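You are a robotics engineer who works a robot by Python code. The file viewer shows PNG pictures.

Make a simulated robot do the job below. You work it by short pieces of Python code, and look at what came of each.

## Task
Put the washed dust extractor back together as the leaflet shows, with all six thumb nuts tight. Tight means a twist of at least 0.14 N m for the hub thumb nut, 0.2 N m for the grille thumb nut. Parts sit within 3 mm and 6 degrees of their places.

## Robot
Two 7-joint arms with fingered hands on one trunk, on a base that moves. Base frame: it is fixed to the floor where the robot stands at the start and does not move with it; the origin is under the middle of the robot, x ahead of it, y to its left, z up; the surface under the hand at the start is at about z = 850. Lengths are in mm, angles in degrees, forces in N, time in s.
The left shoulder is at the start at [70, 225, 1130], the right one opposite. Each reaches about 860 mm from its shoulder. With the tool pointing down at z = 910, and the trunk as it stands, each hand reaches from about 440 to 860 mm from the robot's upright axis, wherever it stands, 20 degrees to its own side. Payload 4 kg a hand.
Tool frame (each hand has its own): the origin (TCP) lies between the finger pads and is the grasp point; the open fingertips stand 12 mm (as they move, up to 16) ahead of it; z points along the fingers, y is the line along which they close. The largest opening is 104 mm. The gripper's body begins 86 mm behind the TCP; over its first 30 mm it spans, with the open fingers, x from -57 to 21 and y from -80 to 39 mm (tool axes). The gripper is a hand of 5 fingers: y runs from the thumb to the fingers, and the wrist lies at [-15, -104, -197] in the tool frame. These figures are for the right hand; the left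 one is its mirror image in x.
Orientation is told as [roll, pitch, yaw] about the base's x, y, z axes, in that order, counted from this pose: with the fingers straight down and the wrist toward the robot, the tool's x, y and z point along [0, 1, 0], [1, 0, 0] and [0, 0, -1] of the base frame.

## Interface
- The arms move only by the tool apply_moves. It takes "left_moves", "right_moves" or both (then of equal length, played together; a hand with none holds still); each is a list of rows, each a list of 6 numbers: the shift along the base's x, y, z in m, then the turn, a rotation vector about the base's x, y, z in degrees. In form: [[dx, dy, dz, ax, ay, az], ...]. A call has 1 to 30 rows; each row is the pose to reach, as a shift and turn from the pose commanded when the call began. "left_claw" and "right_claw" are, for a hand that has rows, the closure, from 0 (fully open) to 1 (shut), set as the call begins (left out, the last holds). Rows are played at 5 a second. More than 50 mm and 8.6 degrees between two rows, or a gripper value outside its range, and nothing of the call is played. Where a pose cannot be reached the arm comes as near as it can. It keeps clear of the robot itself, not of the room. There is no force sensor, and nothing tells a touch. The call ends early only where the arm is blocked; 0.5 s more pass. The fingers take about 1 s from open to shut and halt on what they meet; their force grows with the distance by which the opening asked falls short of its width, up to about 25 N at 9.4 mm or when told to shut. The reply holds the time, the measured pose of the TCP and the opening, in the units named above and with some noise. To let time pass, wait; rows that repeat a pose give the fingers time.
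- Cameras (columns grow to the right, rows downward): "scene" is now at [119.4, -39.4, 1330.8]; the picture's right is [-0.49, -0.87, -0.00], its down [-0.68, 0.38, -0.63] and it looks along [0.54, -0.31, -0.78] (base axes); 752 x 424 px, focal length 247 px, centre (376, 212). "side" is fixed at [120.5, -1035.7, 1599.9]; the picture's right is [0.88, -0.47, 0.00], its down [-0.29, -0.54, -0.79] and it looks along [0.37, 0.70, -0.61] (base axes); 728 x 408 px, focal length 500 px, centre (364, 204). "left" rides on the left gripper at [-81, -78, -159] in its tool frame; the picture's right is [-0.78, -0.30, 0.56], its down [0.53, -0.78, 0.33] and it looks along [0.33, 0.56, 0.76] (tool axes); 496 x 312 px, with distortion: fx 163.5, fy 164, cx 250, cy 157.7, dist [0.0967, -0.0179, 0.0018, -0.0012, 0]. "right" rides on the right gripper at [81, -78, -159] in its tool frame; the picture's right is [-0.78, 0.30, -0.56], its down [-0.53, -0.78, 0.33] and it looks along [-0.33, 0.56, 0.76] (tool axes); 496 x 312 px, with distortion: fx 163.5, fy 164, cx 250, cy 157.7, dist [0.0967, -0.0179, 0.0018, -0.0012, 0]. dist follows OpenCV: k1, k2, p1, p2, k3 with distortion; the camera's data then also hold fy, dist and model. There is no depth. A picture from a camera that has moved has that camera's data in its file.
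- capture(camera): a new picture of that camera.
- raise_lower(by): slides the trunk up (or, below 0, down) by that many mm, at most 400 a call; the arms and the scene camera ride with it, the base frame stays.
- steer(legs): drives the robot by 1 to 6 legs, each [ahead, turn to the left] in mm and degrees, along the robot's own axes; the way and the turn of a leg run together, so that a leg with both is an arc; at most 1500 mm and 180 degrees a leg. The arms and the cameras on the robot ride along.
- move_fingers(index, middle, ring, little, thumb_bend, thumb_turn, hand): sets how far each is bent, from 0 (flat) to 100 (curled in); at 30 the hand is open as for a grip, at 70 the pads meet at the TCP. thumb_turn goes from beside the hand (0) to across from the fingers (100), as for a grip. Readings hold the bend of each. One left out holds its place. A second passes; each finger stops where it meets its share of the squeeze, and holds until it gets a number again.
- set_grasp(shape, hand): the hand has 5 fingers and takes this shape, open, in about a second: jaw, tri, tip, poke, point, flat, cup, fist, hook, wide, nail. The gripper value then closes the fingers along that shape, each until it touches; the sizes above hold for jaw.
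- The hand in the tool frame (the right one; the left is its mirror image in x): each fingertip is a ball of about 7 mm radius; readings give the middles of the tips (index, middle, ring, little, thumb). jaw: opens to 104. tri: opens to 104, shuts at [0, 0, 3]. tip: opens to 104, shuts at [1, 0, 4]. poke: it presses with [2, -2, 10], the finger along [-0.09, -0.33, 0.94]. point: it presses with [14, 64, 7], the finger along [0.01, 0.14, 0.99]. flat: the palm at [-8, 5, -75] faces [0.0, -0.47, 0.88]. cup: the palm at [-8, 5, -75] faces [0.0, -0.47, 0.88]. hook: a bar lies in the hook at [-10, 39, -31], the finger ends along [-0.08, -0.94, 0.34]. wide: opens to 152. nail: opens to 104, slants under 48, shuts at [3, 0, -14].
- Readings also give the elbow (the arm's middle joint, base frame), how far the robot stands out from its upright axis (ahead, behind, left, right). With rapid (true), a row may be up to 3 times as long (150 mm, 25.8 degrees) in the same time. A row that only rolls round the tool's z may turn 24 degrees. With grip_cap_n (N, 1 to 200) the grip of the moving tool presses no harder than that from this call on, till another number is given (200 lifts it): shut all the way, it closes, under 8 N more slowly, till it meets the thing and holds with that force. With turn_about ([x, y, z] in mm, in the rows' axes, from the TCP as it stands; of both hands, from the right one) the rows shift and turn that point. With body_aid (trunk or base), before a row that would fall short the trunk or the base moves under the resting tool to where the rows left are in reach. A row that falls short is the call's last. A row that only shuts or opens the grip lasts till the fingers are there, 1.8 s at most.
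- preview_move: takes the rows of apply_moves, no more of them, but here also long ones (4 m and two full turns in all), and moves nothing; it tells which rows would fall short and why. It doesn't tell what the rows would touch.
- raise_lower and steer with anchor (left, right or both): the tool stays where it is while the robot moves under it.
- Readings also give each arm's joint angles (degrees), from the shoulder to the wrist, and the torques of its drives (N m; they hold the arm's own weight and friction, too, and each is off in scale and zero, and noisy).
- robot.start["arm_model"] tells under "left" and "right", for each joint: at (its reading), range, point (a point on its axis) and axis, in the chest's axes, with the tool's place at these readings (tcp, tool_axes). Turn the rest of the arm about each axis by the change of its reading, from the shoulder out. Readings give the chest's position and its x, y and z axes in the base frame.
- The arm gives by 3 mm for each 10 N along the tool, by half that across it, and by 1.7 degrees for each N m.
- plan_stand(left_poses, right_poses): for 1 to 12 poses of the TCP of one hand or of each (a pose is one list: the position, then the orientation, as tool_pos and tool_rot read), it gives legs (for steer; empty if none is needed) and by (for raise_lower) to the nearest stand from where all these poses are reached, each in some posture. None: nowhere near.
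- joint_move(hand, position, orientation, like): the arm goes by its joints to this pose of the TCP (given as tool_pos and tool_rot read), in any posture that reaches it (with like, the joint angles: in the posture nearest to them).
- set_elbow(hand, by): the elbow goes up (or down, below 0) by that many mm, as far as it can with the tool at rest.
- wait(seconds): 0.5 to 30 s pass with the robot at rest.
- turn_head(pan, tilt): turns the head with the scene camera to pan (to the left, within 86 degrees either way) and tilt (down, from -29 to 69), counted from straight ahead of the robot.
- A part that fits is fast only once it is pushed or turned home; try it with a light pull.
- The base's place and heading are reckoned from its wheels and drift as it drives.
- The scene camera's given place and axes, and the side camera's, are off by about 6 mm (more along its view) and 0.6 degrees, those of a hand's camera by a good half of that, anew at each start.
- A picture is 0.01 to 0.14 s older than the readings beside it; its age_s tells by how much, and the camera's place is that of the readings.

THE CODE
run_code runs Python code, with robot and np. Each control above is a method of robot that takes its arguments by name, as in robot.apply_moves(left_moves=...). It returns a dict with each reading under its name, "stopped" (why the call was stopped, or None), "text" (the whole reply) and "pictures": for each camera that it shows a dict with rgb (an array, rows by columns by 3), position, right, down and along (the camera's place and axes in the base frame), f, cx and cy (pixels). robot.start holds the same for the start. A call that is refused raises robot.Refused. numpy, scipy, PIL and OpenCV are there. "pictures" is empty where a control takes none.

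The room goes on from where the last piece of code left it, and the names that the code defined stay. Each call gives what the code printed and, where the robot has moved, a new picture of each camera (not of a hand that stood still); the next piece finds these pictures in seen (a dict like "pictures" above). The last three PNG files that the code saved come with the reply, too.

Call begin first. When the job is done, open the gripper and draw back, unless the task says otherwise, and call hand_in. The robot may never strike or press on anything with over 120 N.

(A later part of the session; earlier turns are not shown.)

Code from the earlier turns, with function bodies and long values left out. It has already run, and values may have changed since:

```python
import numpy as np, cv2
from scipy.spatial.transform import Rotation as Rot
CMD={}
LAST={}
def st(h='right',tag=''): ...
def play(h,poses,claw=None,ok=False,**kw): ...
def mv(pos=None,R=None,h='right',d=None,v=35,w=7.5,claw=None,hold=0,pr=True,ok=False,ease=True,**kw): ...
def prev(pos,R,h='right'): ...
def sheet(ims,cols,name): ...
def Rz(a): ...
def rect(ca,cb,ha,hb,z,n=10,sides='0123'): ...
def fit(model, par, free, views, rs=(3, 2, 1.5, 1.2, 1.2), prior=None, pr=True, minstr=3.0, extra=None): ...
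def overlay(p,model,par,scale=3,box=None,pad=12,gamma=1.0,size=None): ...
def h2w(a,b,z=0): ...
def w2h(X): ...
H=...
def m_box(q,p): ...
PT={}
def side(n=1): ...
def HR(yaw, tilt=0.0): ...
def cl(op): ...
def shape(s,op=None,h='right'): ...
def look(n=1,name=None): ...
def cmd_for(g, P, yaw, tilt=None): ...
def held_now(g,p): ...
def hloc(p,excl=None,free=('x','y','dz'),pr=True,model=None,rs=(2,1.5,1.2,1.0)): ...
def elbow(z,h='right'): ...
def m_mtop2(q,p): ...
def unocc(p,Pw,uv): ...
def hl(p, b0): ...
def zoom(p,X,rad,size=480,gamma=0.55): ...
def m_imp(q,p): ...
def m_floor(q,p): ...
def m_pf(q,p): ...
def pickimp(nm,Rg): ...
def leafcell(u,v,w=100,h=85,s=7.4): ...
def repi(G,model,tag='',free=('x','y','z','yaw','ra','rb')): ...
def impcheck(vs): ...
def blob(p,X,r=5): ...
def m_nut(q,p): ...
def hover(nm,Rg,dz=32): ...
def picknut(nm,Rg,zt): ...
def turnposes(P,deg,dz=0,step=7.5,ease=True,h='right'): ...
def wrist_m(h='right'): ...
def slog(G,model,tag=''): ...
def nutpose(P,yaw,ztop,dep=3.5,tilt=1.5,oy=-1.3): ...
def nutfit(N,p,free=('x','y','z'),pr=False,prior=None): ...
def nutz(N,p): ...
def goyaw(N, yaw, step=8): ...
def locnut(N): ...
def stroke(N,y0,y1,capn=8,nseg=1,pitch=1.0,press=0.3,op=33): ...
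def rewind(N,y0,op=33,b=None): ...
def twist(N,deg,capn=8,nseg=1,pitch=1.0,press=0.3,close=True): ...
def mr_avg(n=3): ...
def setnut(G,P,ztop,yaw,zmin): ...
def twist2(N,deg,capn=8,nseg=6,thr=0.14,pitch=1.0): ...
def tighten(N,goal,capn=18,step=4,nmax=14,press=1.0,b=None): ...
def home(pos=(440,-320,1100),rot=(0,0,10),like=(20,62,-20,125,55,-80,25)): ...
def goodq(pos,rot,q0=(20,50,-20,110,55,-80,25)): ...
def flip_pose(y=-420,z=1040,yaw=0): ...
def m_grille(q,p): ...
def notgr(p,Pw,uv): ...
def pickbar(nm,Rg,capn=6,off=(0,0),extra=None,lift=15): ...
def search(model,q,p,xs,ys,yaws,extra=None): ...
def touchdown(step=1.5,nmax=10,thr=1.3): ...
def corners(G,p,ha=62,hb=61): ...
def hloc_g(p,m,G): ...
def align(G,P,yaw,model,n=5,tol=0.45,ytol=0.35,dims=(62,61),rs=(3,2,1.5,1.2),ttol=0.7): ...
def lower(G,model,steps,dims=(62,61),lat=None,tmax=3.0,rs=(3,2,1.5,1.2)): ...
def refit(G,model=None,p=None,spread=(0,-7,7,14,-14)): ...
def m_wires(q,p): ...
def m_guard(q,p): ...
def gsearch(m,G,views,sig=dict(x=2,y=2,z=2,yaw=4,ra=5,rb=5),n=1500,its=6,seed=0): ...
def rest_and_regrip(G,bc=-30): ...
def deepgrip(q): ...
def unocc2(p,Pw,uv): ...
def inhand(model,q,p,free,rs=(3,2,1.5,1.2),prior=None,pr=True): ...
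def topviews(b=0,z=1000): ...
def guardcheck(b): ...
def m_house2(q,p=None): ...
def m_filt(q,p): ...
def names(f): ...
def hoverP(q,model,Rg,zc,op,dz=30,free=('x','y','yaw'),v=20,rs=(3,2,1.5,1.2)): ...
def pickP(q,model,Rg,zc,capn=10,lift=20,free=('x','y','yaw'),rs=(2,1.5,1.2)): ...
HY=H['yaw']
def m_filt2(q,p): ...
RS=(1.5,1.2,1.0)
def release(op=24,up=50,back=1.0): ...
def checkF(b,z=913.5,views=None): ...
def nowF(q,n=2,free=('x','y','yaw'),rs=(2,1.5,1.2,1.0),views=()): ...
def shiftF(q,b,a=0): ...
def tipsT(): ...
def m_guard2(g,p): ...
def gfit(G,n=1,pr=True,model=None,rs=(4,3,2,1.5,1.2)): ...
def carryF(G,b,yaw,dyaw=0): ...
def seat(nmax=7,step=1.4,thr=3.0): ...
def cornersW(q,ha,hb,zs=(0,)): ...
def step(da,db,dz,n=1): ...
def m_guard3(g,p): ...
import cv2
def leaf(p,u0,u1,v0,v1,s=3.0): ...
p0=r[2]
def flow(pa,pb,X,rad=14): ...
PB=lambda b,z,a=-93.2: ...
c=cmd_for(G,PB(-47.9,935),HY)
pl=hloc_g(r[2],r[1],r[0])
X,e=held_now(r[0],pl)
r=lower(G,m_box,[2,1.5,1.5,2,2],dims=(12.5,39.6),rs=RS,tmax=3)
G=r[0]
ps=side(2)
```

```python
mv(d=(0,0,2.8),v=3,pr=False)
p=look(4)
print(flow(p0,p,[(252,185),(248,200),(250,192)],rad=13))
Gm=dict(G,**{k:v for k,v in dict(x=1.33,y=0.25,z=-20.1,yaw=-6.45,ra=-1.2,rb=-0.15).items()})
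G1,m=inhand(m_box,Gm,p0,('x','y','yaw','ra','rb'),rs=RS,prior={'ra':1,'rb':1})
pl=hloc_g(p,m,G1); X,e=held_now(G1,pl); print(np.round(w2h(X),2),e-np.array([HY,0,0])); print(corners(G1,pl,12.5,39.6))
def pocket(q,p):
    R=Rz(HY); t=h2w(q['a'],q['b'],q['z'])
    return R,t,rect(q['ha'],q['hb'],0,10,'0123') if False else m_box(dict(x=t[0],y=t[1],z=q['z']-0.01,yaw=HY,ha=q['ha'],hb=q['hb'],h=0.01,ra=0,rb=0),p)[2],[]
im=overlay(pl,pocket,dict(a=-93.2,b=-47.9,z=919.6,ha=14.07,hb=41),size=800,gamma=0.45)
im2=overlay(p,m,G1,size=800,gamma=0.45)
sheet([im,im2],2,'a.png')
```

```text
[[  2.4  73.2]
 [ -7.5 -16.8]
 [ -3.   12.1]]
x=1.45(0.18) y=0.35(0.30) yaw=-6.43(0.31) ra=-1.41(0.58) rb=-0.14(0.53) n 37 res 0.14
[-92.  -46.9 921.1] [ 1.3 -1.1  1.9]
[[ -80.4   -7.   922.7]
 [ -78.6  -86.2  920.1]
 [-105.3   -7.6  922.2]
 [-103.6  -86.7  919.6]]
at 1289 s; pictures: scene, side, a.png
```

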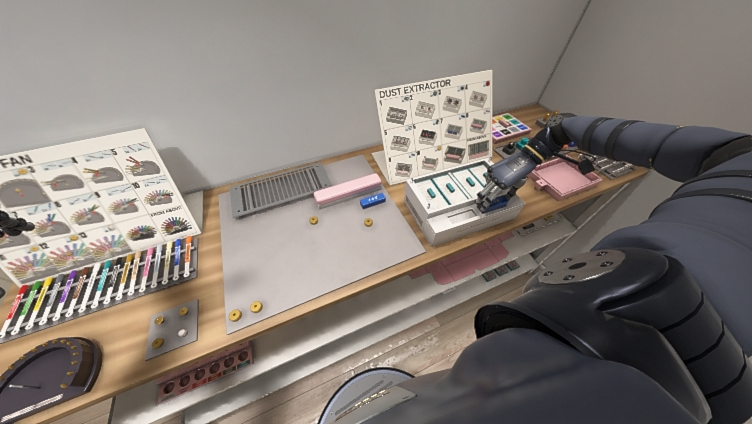

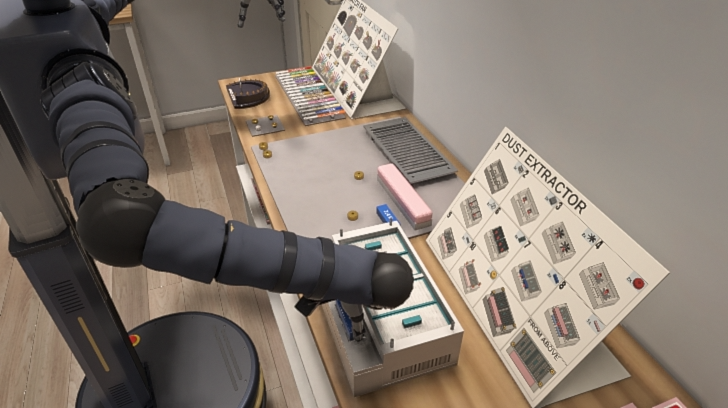

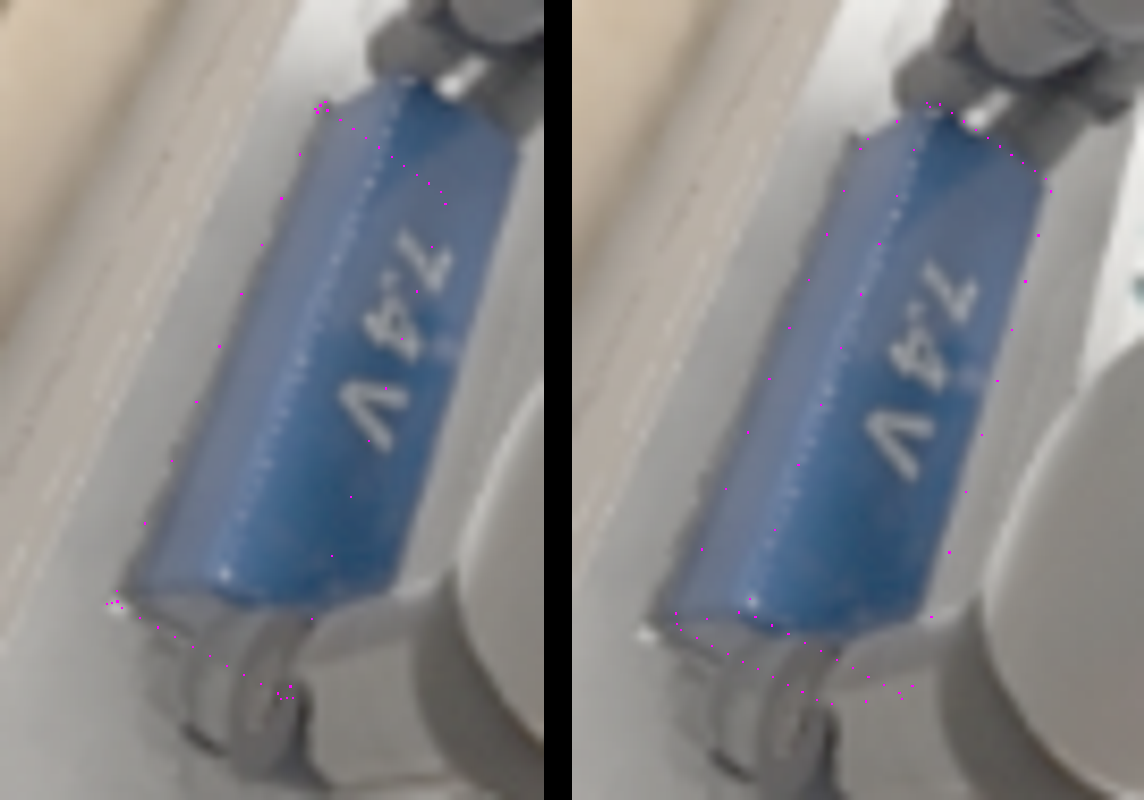

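```python
GB=G1; mB=m
def posefix(G,m,P,yaw,n=3,tol=0.45,ha=12.5,hb=39.6):
    for k in range(n+1):
        p=look(2); pl=hloc_g(p,m,G); X,e=held_now(G,pl); d=np.array(P)-X; dy=(yaw-e[0]+180)%360-180
        print('  at',np.round(w2h(X),2),'dyaw %.2f'%-dy,'tilt',np.round(e[1:],1))
        if (np.abs(d[:2]).max()<tol and abs(dy)<0.5 and np.abs(e[1:]).max()<0.8) or k==n: return pl
        Rw=Rot.from_euler('ZYX',e,degrees=True).as_matrix(); dR=Rz(yaw)@Rw.T
        c=CMD['right']; t=X-pl['TP']
        d[2]*=0.5
        mv(c[0]+0.8*d+t-dR@t,dR@c[1],v=3,w=3,pr=False)
pl=posefix(GB,mB,PB(-47.9,921.5,a=-93.0),HY)
for k in range(8):
    p,dev=step(0,0,-1.6)
    if dev[2]>1.5: break
X,e=held_now(GB,p); print(np.round(w2h(X),2))
```

```text
at [-91.9 -46.9 921.1] dyaw 1.25 tilt [-1.1  1.9]
  at [-92.4 -48.1 920.9] dyaw 0.23 tilt [0.1 0.1]
  at [-92.7 -47.4 921.2] dyaw -0.38 tilt [0.2 0.1]
TP [-94.4 -48.5 940.3] dev [-0.1 -0.2  0.5] op 75.6
TP [-94.1 -48.7 937.7] dev [ 0.2 -0.3 -0.5] op 75.5
TP [-94.5 -47.9 934.9] dev [-0.2  0.5 -1.6] op 75.6
TP [-94.1 -48.1 934.7] dev [ 0.1  0.3 -0.2] op 77.7
TP [-94.2 -48.1 934.7] dev [0.1 0.3 1.3] op 77.7
TP [-93.9 -48.  934. ] dev [0.4 0.4 2.2] op 77.7
[-92.6 -47.  913.9]
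at 1293 s; pictures: scene, right, side
```

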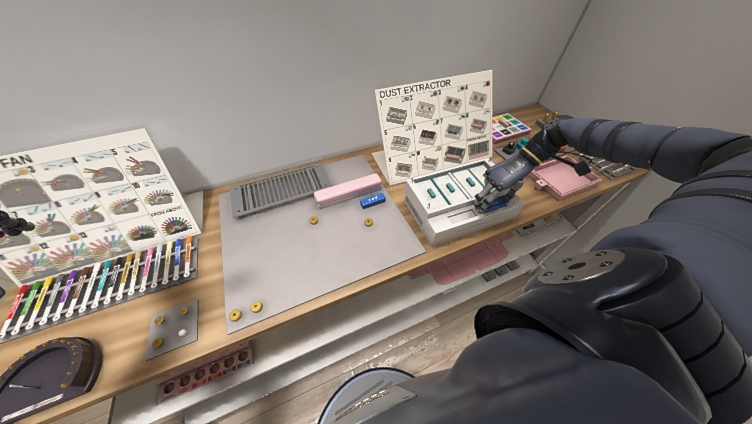

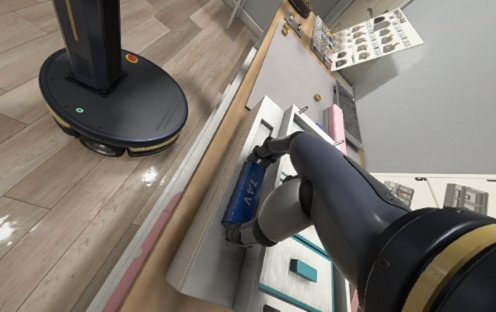

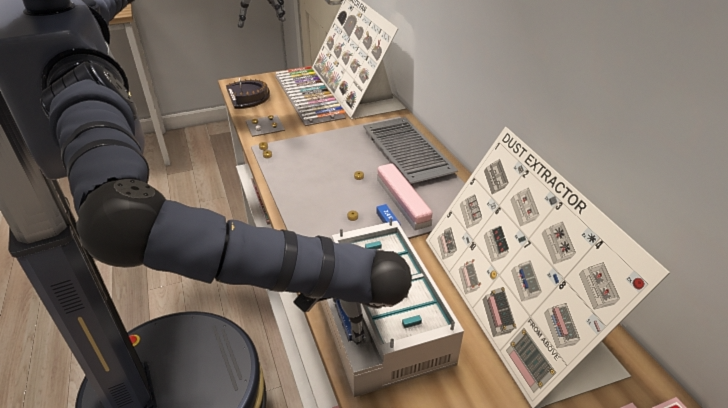

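```python
mv(d=(0,0,2.2),v=3,pr=False)
mv(d=(0,0,0),claw=cl(88),hold=3)
mv(d=(0,0,8),v=4,pr=False); mv(d=(0,0,30),v=15,pr=False)
pa=hloc(look(3))
mv(h2w(-60,-20,990),HR(30),claw=cl(20)); pc=hloc(look(3))
mv(h2w(-45,-10,985),HR(-9)); pd=hloc(look(3))
P=PB(-47.9,914.6); q=dict(PT['b1'],x=P[0],y=P[1],z=914.6,yaw=HY,h=20.0,ra=0,rb=0)
def m_boxtop(q,p):
    R,t,s,b=m_box(q,p); return R,t,[x for x in s if x[0][:,2].mean()>q['h']-0.5],b
qb=fit(m_boxtop,q,['x','y','z','yaw','ra','rb'],[pa,pc,pd],rs=(2,1.5,1.2,1.0),prior={'ra':3,'rb':3}); print(np.round(w2h((qb['x'],qb['y'],qb['z'])),2))
ims=[overlay(p,m_boxtop,qb,size=500,gamma=0.7) for p in (pc,pd)]
ims+=[overlay(p,pocket,dict(a=-93.2,b=47.9,z=914.6,ha=14.07,hb=41),size=500,gamma=1.3) for p in (pc,pd)]
sheet(ims,2,'a.png')
```

```text
r pos [ 349.1 -542.9  933.8] rot [0.3, -1.9, 81.4] dev [-0.1  0.2 -0.1] [-0.   0.2  0. ] open 88.5 q [26, 93, -51, 77, 138, -76, -111] 
hloc [0.73, 0.28, -0.51] dyaw 0.00 n 173 res 0.19
 r pos [ 388.3 -520.7  990.4] rot [0.0, 0.3, 30.2] dev [ 0.8 -0.2  0.4] [-0.2  0.3  0.2] open 19.0 q [26, 110, -56, 102, 141, -35, -62] 
hloc [0.4, 0.42, 0.05] dyaw 0.00 n 291 res 0.16
 r pos [ 404.9 -513.   984.3] rot [0.2, -0.2, -8.9] dev [ 1.   0.  -0.7] [ 0.2 -0.2  0.1] open 19.0 q [-13, 131, -40, 116, 144, 7, -16] 
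hloc [0.08, -0.4, -0.13] dyaw 0.00 n 253 res 0.14
x=349.86(0.27) y=-542.72(0.11) z=912.14(0.17) yaw=-8.77(0.20) ra=1.00(0.25) rb=2.07(0.80) n 112 res 0.18
[-93.7 -47.9 912.1]
at 1302 s; pictures: scene, right, side, a.png
```

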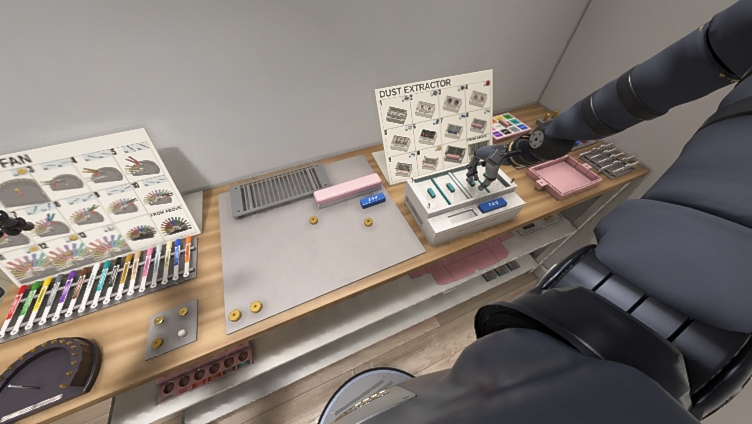

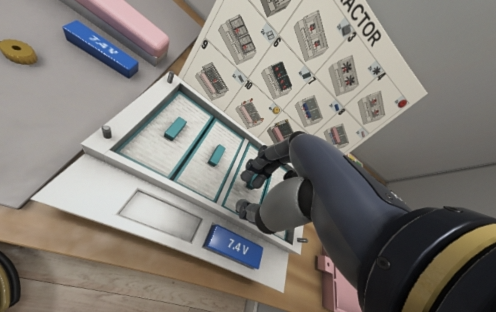

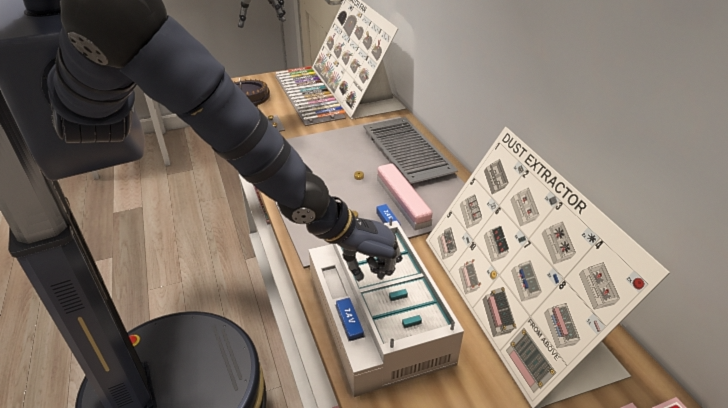

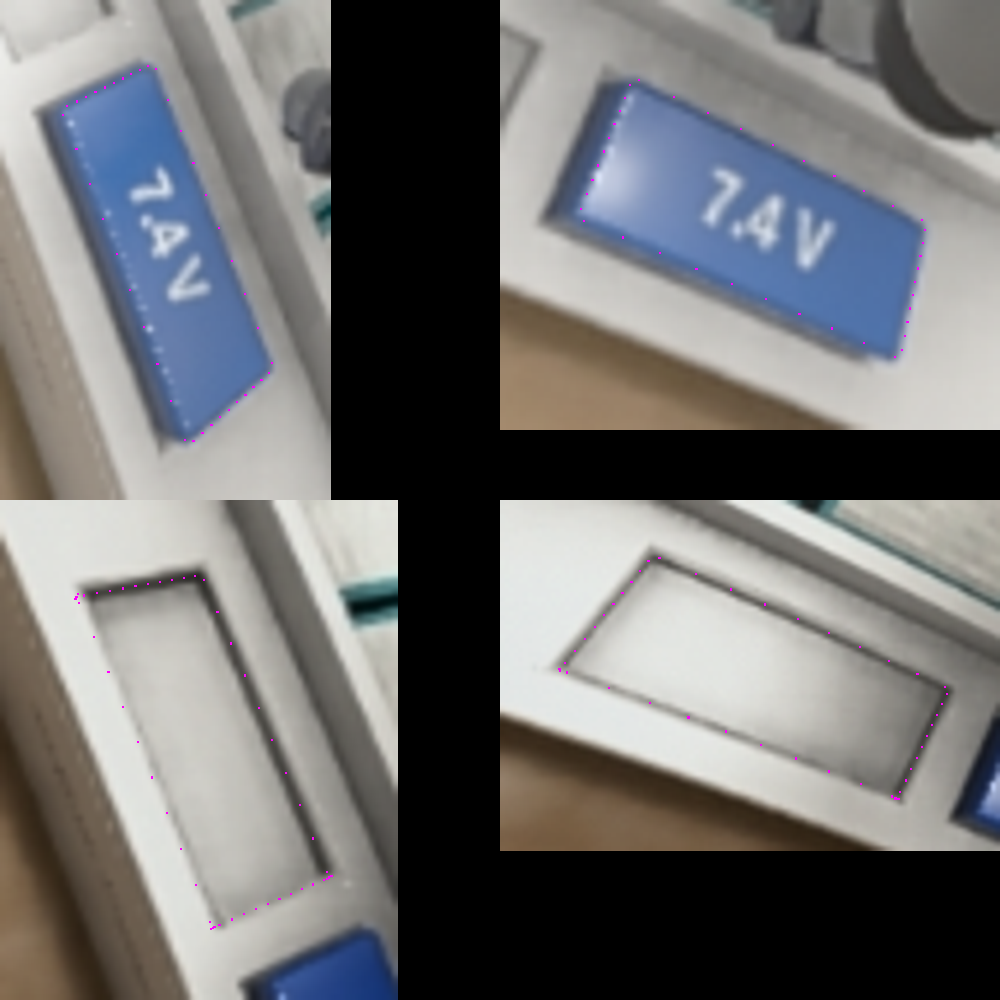

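```python
BP={'R':qb}
mv((440,-500,1010),HR(10)); elbow(1110)
print(LAST['right_elbow'])
```

```text
r pos [ 439.8 -502.5 1010.6] rot [0.0, -0.1, 9.9] dev [-0.2 -2.5  0.6] [ 0.  -0.1 -0.1] open 19.0 q [-2, 119, -33, 107, 134, -16, -27] 
elbow [38.7, -552.8, 1275.8] r pos [ 439.9 -502.6 1010.6] rot [0.0, -0.1, 9.9] dev [-0.1 -2.6  0.6] [ 0.  -0.1 -0.1] open 19.0 q [56, 101, -69, 107, 95, -40, -4] 
[38.7, -552.8, 1275.8]
at 1307 s; pictures: scene, right, side
```

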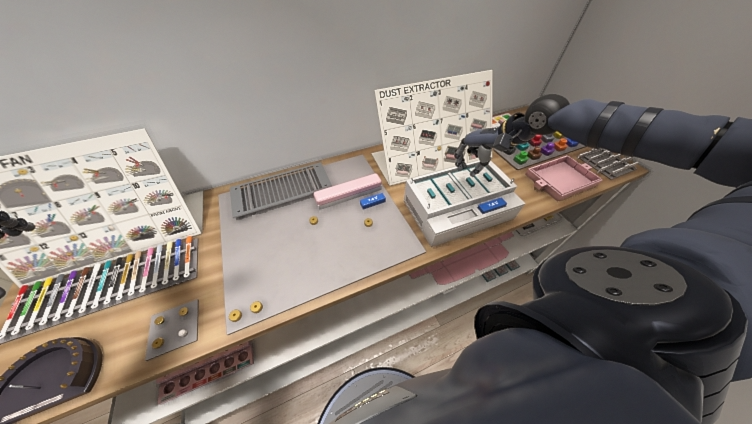

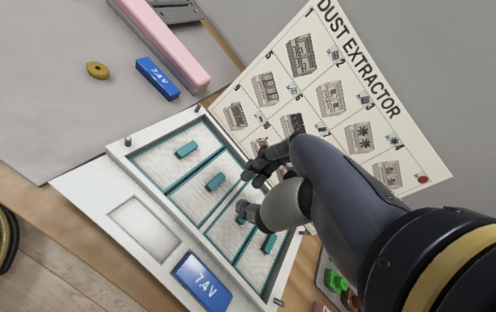

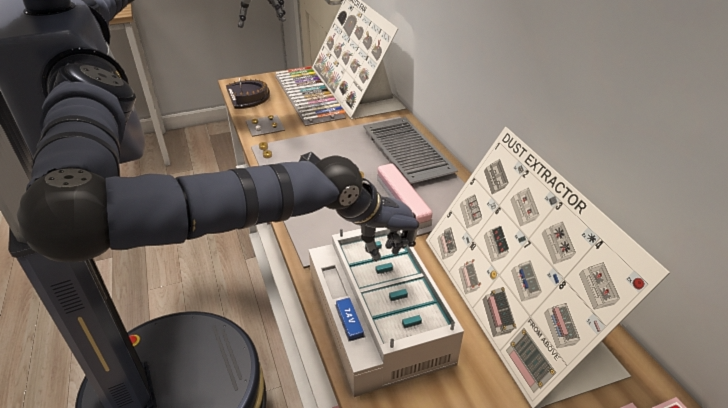

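```python
Rg=HR(84.35,0.4)
mv((490,-380,1010),HR(60,0.4))
mv((572,-283,975),Rg,claw=cl(91))
q=dict(PT['b2'],z=858.3,h=20.0,ra=0,rb=0)
p,q=hoverP(q,m_box,Rg,874.5,91,dz=22)
if max(abs(q[k]-PT['b2'][k]) for k in 'xy')<2.5 and q['_res']<0.3:
    G0,r=pickP(q,m_box,Rg,874.5); G=r[0]
    p0=look(4); G,m=inhand(m_box,dict(G,z=G0['z']),p0,('x','y','yaw','ra','rb'),rs=RS,prior={'ra':1,'rb':1})
    overlay(p0,m,G,size=600).save('a.png'); print(LAST['right_fingertips'])
```

```text
r pos [ 488.8 -382.2 1009.6] rot [-0.2, -0.1, 60.3] dev [-1.2 -2.2 -0.4] [-0.4 -0.   0.3] open 19.0 q [61, 79, -63, 96, 112, -63, -51] 
 r pos [ 572.  -283.4  975. ] rot [0.2, -0.2, 84.6] dev [ 0.  -0.4  0. ] [-0.2  0.2  0.3] open 93.1 q [67, 51, -66, 73, 109, -77, -69] 
 r pos [ 578.4 -281.8  901.3] rot [0.2, -0.2, 84.5] dev [ 0.6 -0.7  1. ] [-0.2  0.2  0.2] open 93.0 q [62, 47, -68, 66, 109, -72, -77] 
x=577.52(0.10) y=-282.16(0.11) yaw=-5.73(0.23) n 64 res 0.12
shift [-0.12, 0.38, -0.11]
x=576.41(0.10) y=-283.13(0.11) yaw=-5.68(0.23) n 55 res 0.14
rel [ 0.8 -2.6  6. ]
 r pos [ 576.7 -282.1  877.8] rot [0.2, -0.2, 84.5] dev [ 0.1 -0.1 -0.5] [-0.2  0.2  0.2] open 92.9 q [60, 46, -68, 64, 109, -70, -79] 
 r pos [ 576.7 -282.2  877.9] rot [0.2, -0.2, 84.5] dev [ 0.1 -0.2 -0.4] [-0.2  0.2  0.2] open 75.8 q [60, 46, -68, 64, 109, -70, -79] 
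x=577.30(0.11) y=-283.52(0.22) yaw=-5.34(0.26) n 35 res 0.11
G0 {'x': 0.67, 'y': -1.37, 'z': -19.58, 'yaw': -5.34}
 r pos [ 575.7 -281.5  899.2] rot [0.2, -0.2, 84.5] dev [-0.9  0.5  0.9] [-0.2  0.2  0.2] open 75.8 q [61, 48, -67, 66, 109, -72, -76] 
x=0.69(0.33) y=-1.98(0.36) z=-19.57(0.53) yaw=-5.90(0.38) ra=-1.49(0.89) rb=-0.11(0.67) n 34 res 0.13
x=0.70(0.19) y=-2.07(0.28) yaw=-5.85(0.33) ra=-1.54(0.67) rb=-0.10(0.57) n 33 res 0.14
[[8.3, 43.3, 3.3], [-8.4, 44.3, 4.3], [-25.5, -5.4, -65.7], [-36.5, -6.1, -69.7], [0.3, -46.3, 2.6]]
at 1317 s; pictures: scene, right, side, a.png
```

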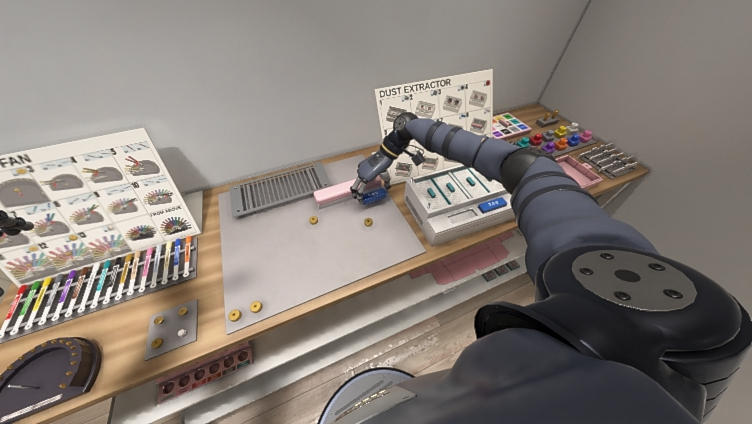

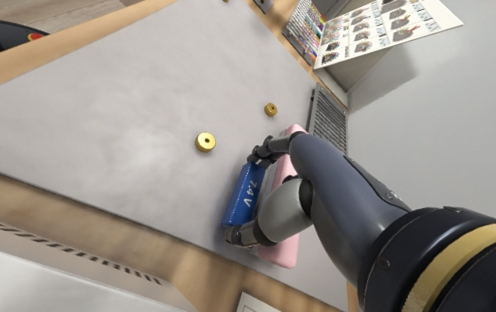

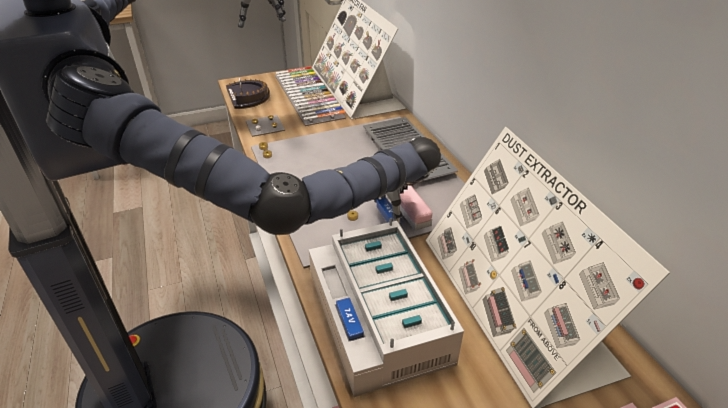

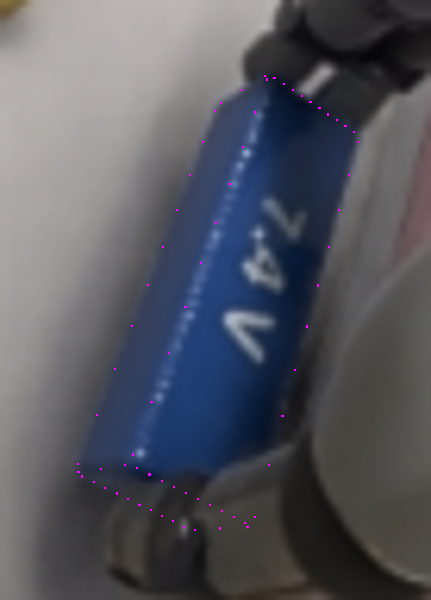

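```python
GB=dict(G,fixz=True); mB=m
mv(d=(0,0,100),v=20,pr=False)
c=cmd_for(GB,PB(47.9,980),HY); mv((440,-330,1002),c[1],v=30)
mv(c[0],c[1],v=25)
c=cmd_for(GB,PB(48.2,935),HY); mv(c[0],c[1],v=12)
c=cmd_for(GB,PB(48.2,922.5),HY); mv(c[0],c[1],v=8)
pl=posefix(GB,mB,PB(48.2,922,a=-93.1),HY)
p=look(4)
im=overlay(pl,pocket,dict(a=-93.2,b=47.9,z=919.6,ha=14.07,hb=41),size=800,gamma=0.45)
sheet([im,overlay(p,mB,GB,size=800,gamma=0.45)],2,'a.png')
```

```text
r pos [ 441.3 -330.5 1002.2] rot [0.3, -1.7, 81.2] dev [ 1.3 -0.5  0.2] [-0.   0.1  0.1] open 75.5 q [58, 78, -63, 103, 118, -69, -65] 
 r pos [ 364.1 -445.3  997.7] rot [0.3, -1.9, 81.1] dev [-0.7  1.1 -1.7] [0.2 0.1 0. ] open 75.5 q [52, 96, -65, 99, 132, -72, -89] 
 r pos [ 365.7 -446.9  955.2] rot [0.5, -1.6, 81.1] dev [ 0.8 -0.8  0.8] [-0.1  0.3  0.1] open 76.5 q [48, 94, -68, 97, 132, -67, -93] 
 r pos [ 365.2 -446.9  940.7] rot [0.5, -1.6, 81.1] dev [ 0.3 -0.8 -1.2] [-0.1  0.3  0.1] open 76.5 q [48, 93, -69, 96, 132, -66, -95] 
  at [-92.3  48.5 922.1] dyaw -0.06 tilt [0.1 0. ]
  at [-93.5  47.6 921.5] dyaw 0.02 tilt [ 0.2 -0.2]
  at [-93.6  48.5 921.5] dyaw -0.01 tilt [-0.3  0.2]
at 1326 s; pictures: scene, right, side, a.png
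```

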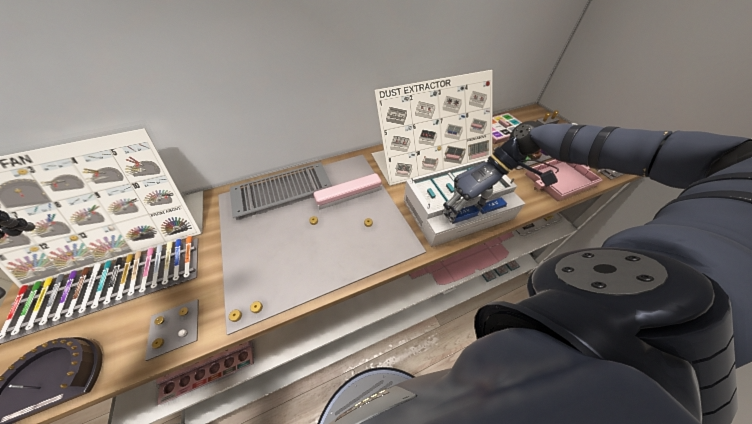

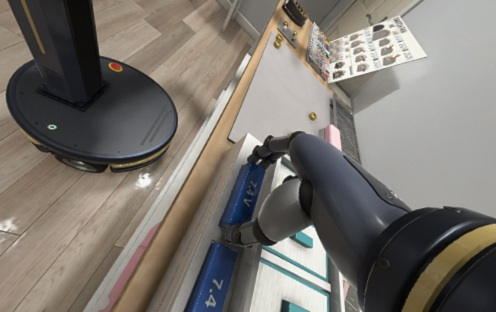

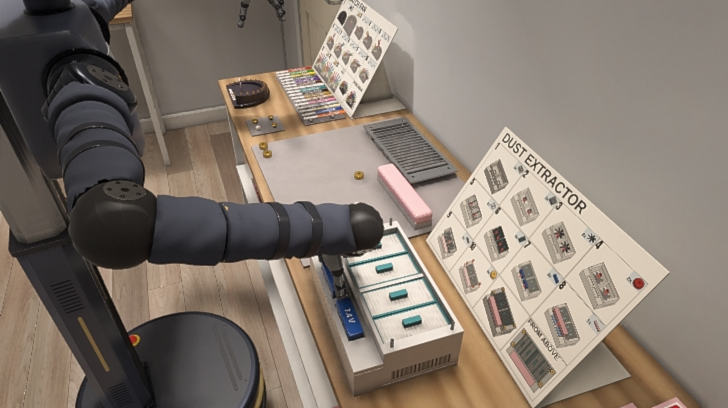

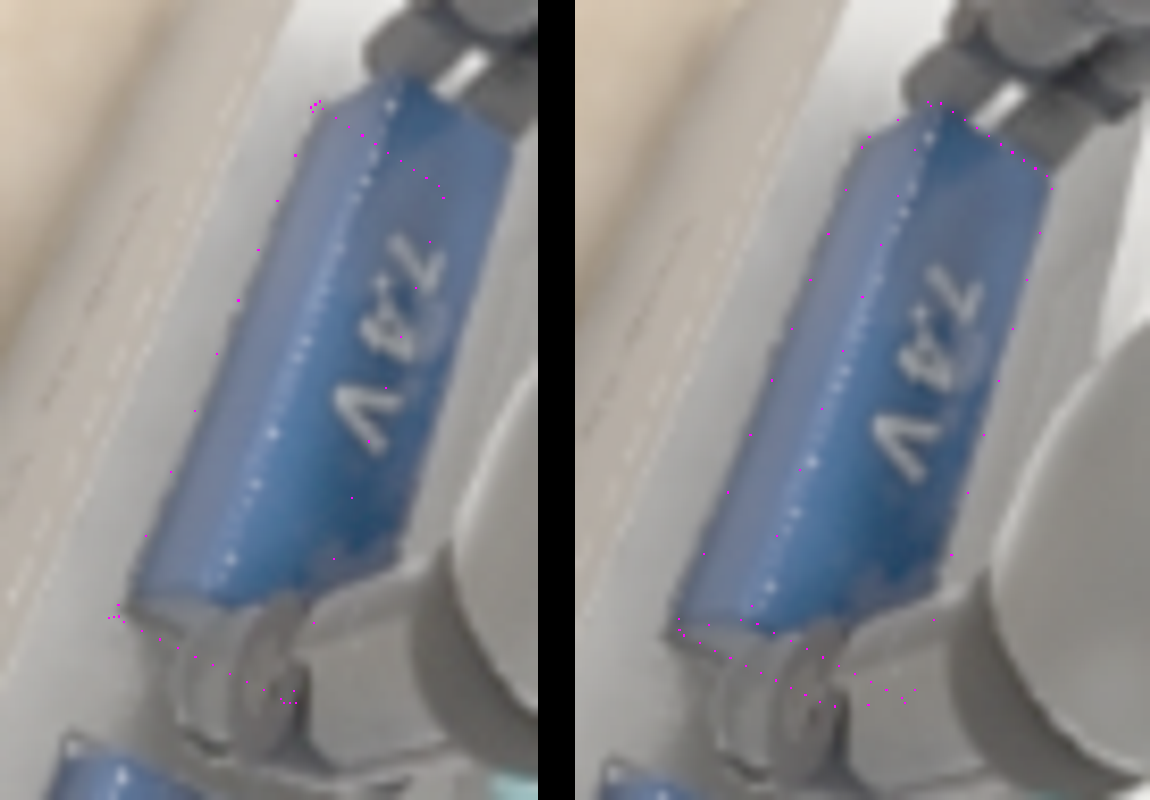

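```python
p,dev=step(0.7,0,0)
for k in range(7):
    p,dev=step(0,0,-1.6)
    if dev[2]>1.5: break
X,e=held_now(GB,p); print(np.round(w2h(X),2))
p=look(3)
overlay(p,mB,GB,size=800,gamma=0.45).save('a.png')
```

```text
TP [-93.8  49.4 941.9] dev [-0.  -0.7 -0.2] op 76.5
TP [-93.7  50.5 939.8] dev [ 0.1  0.3 -0.7] op 76.5
TP [-93.5  50.  938.6] dev [ 0.2 -0.1 -0.2] op 76.4
TP [-93.6  49.6 938. ] dev [ 0.1 -0.5  0.7] op 76.3
TP [-94.3  49.8 935.4] dev [-0.5 -0.4 -0.3] op 74.4
TP [-93.9  49.7 934.1] dev [-0.2 -0.4 -0. ] op 74.6
TP [-93.8  50.1 933.9] dev [-0.1  0.   1.4] op 74.3
TP [-93.4  50.4 932.9] dev [0.4 0.3 2. ] op 74.3
[-92.4  48.8 913.3]
at 1330 s; pictures: scene, right, side, a.png
```

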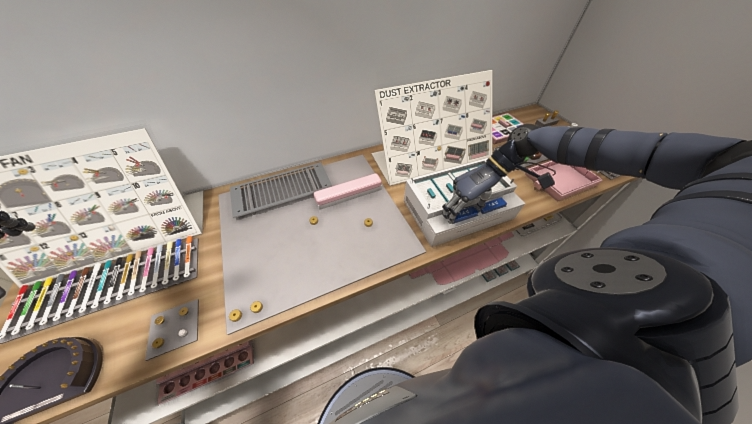

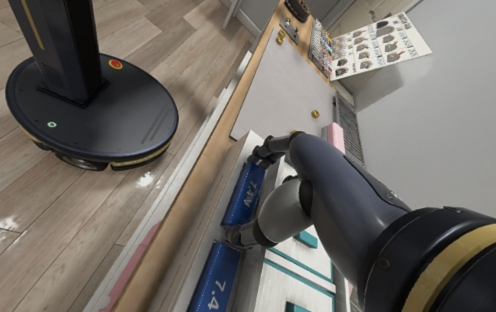

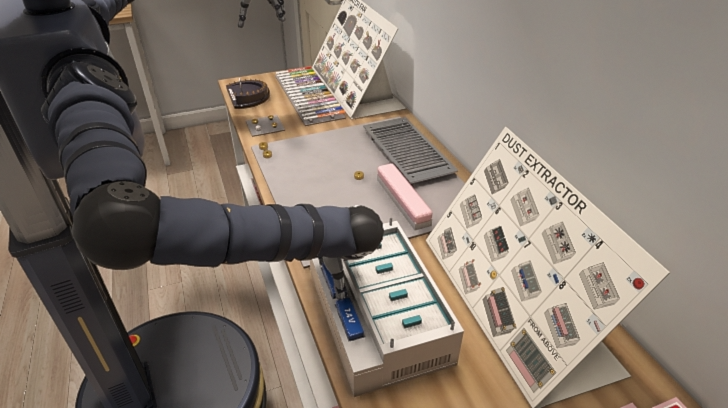

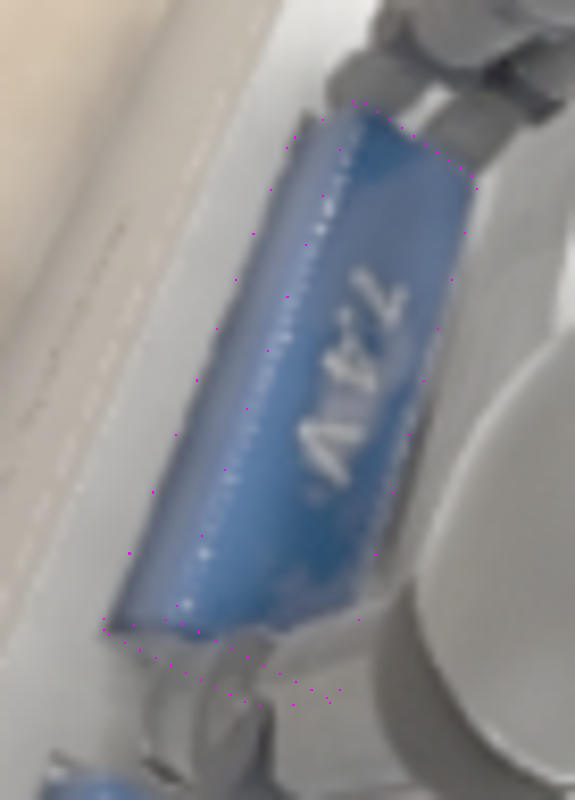

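```python
mv(d=(0,0,2.3),v=3,pr=False)
b=LAST['right_bend']; print(b, LAST['right_fingertips'])
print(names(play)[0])
rr=robot.move_fingers(hand='right',index=b[0]-4,middle=b[1]-4)
print(rr['right_bend'],rr['right_fingertips'],rr['right_tool_pos'],rr['right_opening'])
```

```text
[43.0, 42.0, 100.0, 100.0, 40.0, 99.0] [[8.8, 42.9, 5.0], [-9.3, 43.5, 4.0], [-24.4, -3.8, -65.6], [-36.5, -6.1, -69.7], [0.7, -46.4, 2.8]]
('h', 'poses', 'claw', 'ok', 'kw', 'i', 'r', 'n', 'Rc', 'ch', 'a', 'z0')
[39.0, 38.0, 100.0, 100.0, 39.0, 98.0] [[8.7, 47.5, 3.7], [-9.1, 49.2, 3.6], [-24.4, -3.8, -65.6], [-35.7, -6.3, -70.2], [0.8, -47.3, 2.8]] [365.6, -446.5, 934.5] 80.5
at 1332 s; pictures: scene, right, side
```

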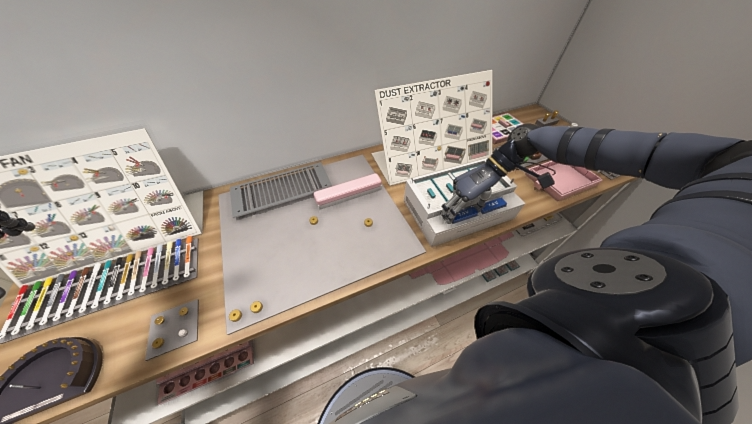

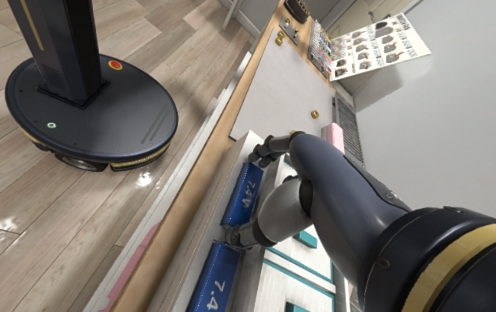

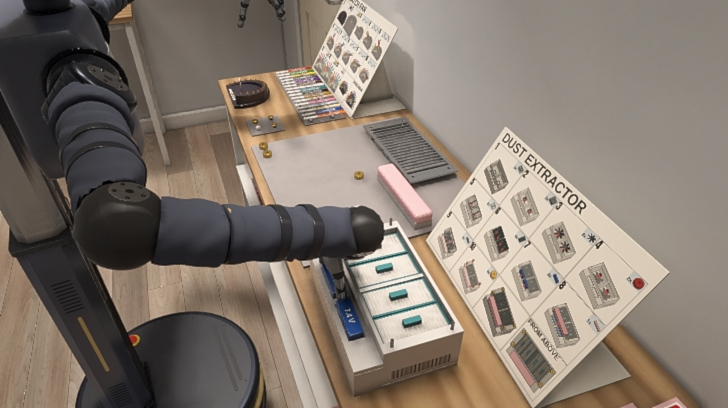

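```python
rr=robot.move_fingers(hand='right',index=36,middle=35)
mv(d=(0,0,8),v=3); mv(d=(0,0,30),v=15,pr=False)
shape('tri',2)
mv(h2w(-80,48,985),HR(60,0)); pa=hloc(look(3))
mv(h2w(-60,0,990),HR(35)); pc=hloc(look(3))
def checkB(b,views):
    P=PB(b,912); q=dict(PT['b1'],x=P[0],y=P[1],z=912,yaw=HY,h=20.0,ra=0,rb=0)
    q=fit(m_boxtop,q,['x','y','z','yaw','ra','rb'],views,rs=(2,1.5,1.2,1.0),prior={'ra':2,'rb':1}); print(np.round(w2h((q['x'],q['y'],q['z'])),2),'yaw %.1f'%(q['yaw']-HY)); return q
BP={'L':checkB(48.5,[pa,pc]),'R':checkB(-47.9,[pa,pc])}
sheet([overlay(pc,m_boxtop,BP[k],size=500,gamma=0.7) for k in 'LR'],2,'a.png')
```

```text
r pos [ 364.4 -446.5  941.6] rot [-0.1, -2.0, 81.1] dev [-0.9 -0.5  0.4] [ 0.1 -0.1 -0. ] open 80.4 q [47, 93, -69, 96, 132, -65, -96] 
 r pos [ 377.1 -450.3  984.2] rot [0.2, 0.1, 59.8] dev [-1.4 -0.1 -0.8] [ 0.   0.2 -0.2] open 0.3 q [48, 100, -66, 104, 130, -55, -73] 
hloc [0.58, -0.57, 0.24] dyaw 0.00 n 133 res 0.24
 r pos [ 392.  -501.5  990. ] rot [0.1, -0.1, 34.9] dev [ 1.3 -0.7  0. ] [ 0.1 -0.  -0.1] open 0.3 q [49, 105, -69, 103, 128, -42, -55] 
hloc [-0.25, -0.38, -0.49] dyaw 0.00 n 270 res 0.13
x=365.28(0.48) y=-447.51(0.34) z=912.04(0.77) yaw=-8.14(0.46) ra=1.80(1.14) rb=1.34(0.73) n 72 res 0.12
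[-93.5  48.6 912. ] yaw 0.9
x=351.20(0.45) y=-544.25(0.52) z=909.33(0.91) yaw=-9.42(0.45) ra=-1.24(1.02) rb=0.84(0.76) n 61 res 0.16
[-92.1 -49.1 909.3] yaw -0.4
at 1343 s; pictures: scene, right, side, a.png
```

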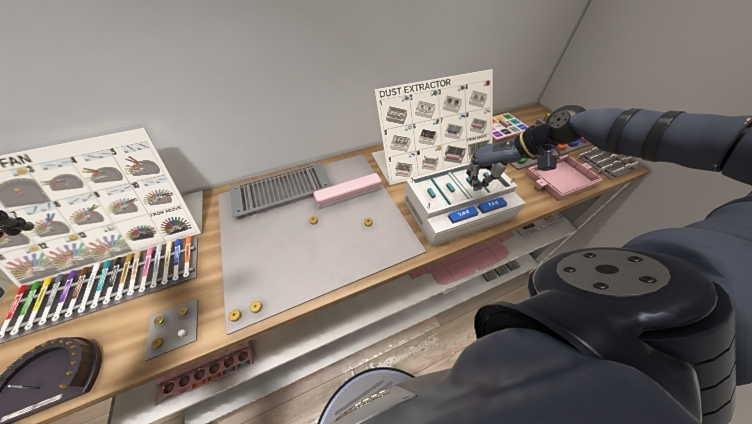

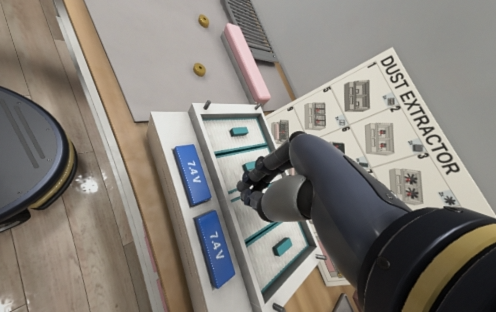

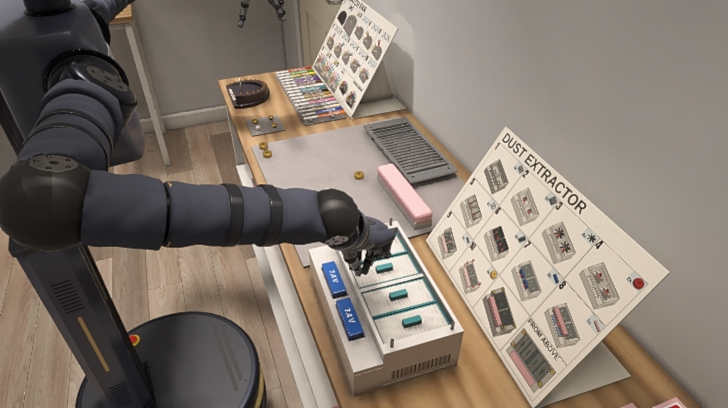

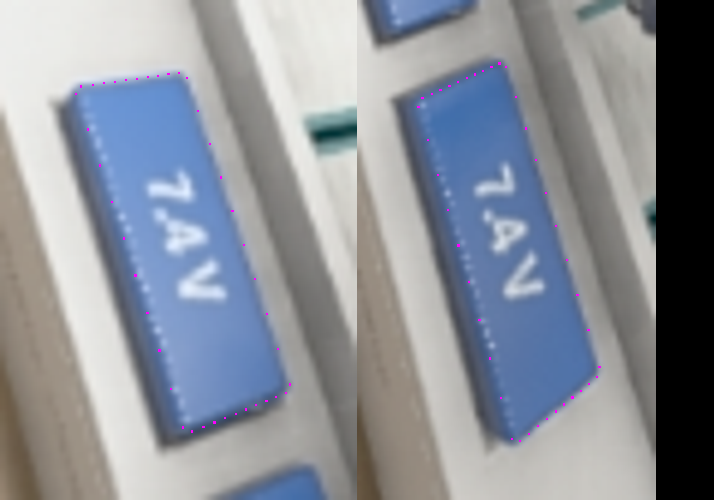

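```python
Rp=HR(HY+90,0)
for b in (48,-48):
    mv(h2w(-93.5,b,975),Rp,pr=False); mv(h2w(-93.5,b,948),Rp,v=10,pr=False)
    print('battery',b)
    dz,p=seat(nmax=8,step=1.6,thr=4.0)
    mv(d=(0,0,12),v=6,pr=False); mv(d=(0,0,25),v=15,pr=False)
st()
```

```text
battery 48
  TP [ 365.5 -448.5  945.5] dev [ 0.3 -0.4 -0.9]
  TP [ 365.6 -448.5  945. ] dev [ 0.5 -0.4  0.2]
  TP [ 365.8 -448.2  944.7] dev [ 0.6 -0.1  1.5]
  TP [ 366.1 -448.   944.2] dev [0.9 0.1 2.6]
  TP [ 366.3 -447.9  943.5] dev [1.2 0.2 3.5]
  TP [ 366.5 -447.6  942.9] dev [1.3 0.5 4.5]
battery -48
  TP [ 349.9 -543.   946.5] dev [-0.2 -0.1  0.1]
  TP [ 350.2 -543.1  945. ] dev [ 0.2 -0.2  0.2]
  TP [ 350.2 -543.1  945. ] dev [ 0.2 -0.2  1.8]
  TP [ 350.3 -543.2  945.1] dev [ 0.3 -0.3  3.5]
  TP [ 350.3 -543.1  945.1] dev [ 0.3 -0.2  5.1]
 r pos [ 350.1 -543.9  977.5] rot [-0.1, -0.2, 80.8] dev [ 0.1 -1.   0.5] [ 0.2 -0.1 -0.1] open 0.3 q [49, 96, -67, 81, 134, -80, -104]
at 1358 s; pictures: scene, right, side
```

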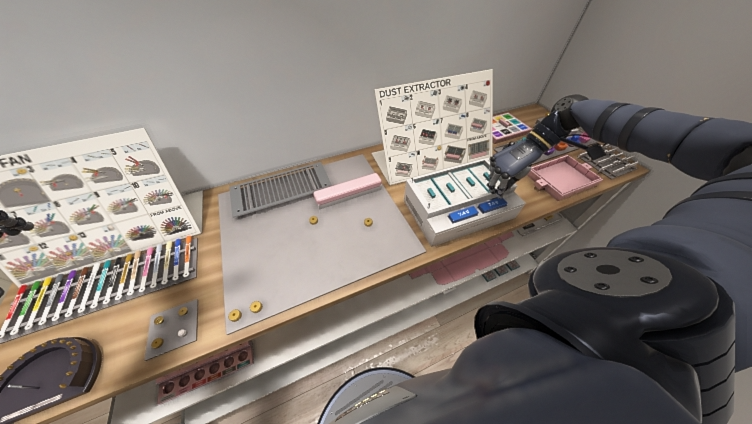

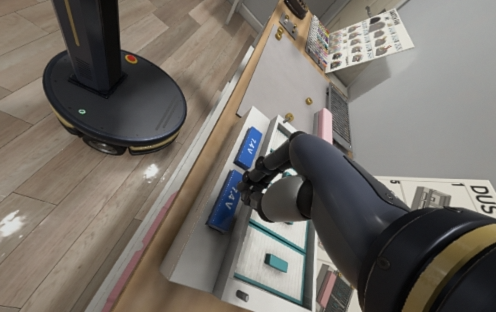

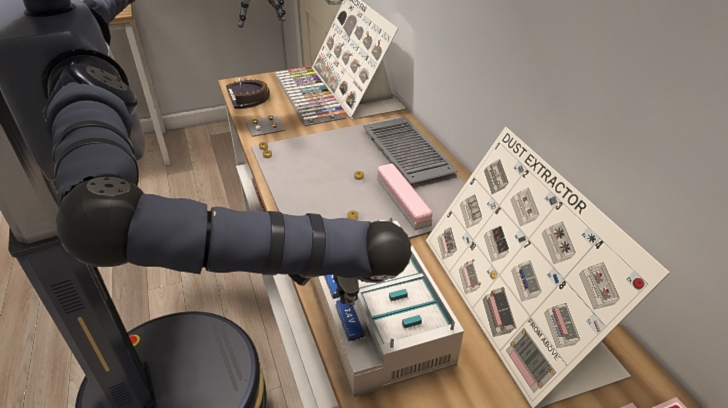

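```python
print(LAST['right_fingertips'])
b=48
mv(h2w(-93.5,b,975),Rp,pr=False); mv(h2w(-93.5,b,948),Rp,v=10,pr=False)
for k in range(7):
    p,dev=step(0,0,-1.6); print('    ',np.array(LAST['right_fingertips'])[[0,1,4]].tolist())
    if dev[2]>4: break
mv(d=(0,0,12),v=6,pr=False); mv(d=(0,0,25),v=15); print(LAST['right_fingertips'])
```

```text
[[7.5, 1.6, 4.2], [-8.9, 3.1, 3.8], [-24.5, -5.1, -65.4], [-37.0, -6.9, -70.8], [-0.3, -4.3, 1.5]]
TP [-93.   47.5 945.6] dev [ 0.5 -0.5 -0.8] op 0.3
     [[7.5, 1.6, 4.2], [-8.9, 3.1, 3.8], [-0.3, -4.3, 1.5]]
TP [-93.   47.7 945.2] dev [ 0.5 -0.3  0.4] op 0.3
     [[7.5, 1.6, 4.2], [-8.9, 3.1, 3.8], [-0.3, -4.3, 1.5]]
TP [-93.1  48.1 945. ] dev [0.4 0.1 1.8] op 0.3
     [[7.5, 1.6, 4.2], [-8.9, 3.1, 3.8], [-1.1, -4.3, 2.0]]
TP [-92.9  48.2 944.5] dev [0.6 0.2 2.9] op 0.3
     [[7.5, 1.6, 4.2], [-8.9, 3.1, 3.8], [-1.1, -4.3, 2.0]]
TP [-92.7  48.3 943.9] dev [0.8 0.3 3.9] op 0.3
     [[7.5, 1.6, 4.2], [-8.9, 3.1, 3.8], [-1.1, -4.3, 2.0]]
TP [-92.4  48.7 943.2] dev [1.1 0.7 4.8] op 0.3
     [[7.5, 1.6, 4.2], [-8.9, 3.1, 3.8], [-1.1, -4.3, 2.0]]
 r pos [ 364.8 -448.5  975.8] rot [0.0, -0.1, 80.8] dev [-0.4 -0.4  0.4] [ 0.1 -0.  -0.1] open 0.3 q [48, 96, -64, 99, 130, -69, -90] 
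[[7.5, 1.6, 4.2], [-8.9, 3.1, 3.8], [-24.5, -5.1, -65.4], [-37.0, -6.9, -70.8], [-1.1, -4.3, 2.0]]
at 1366 s; pictures: scene, right, side
```

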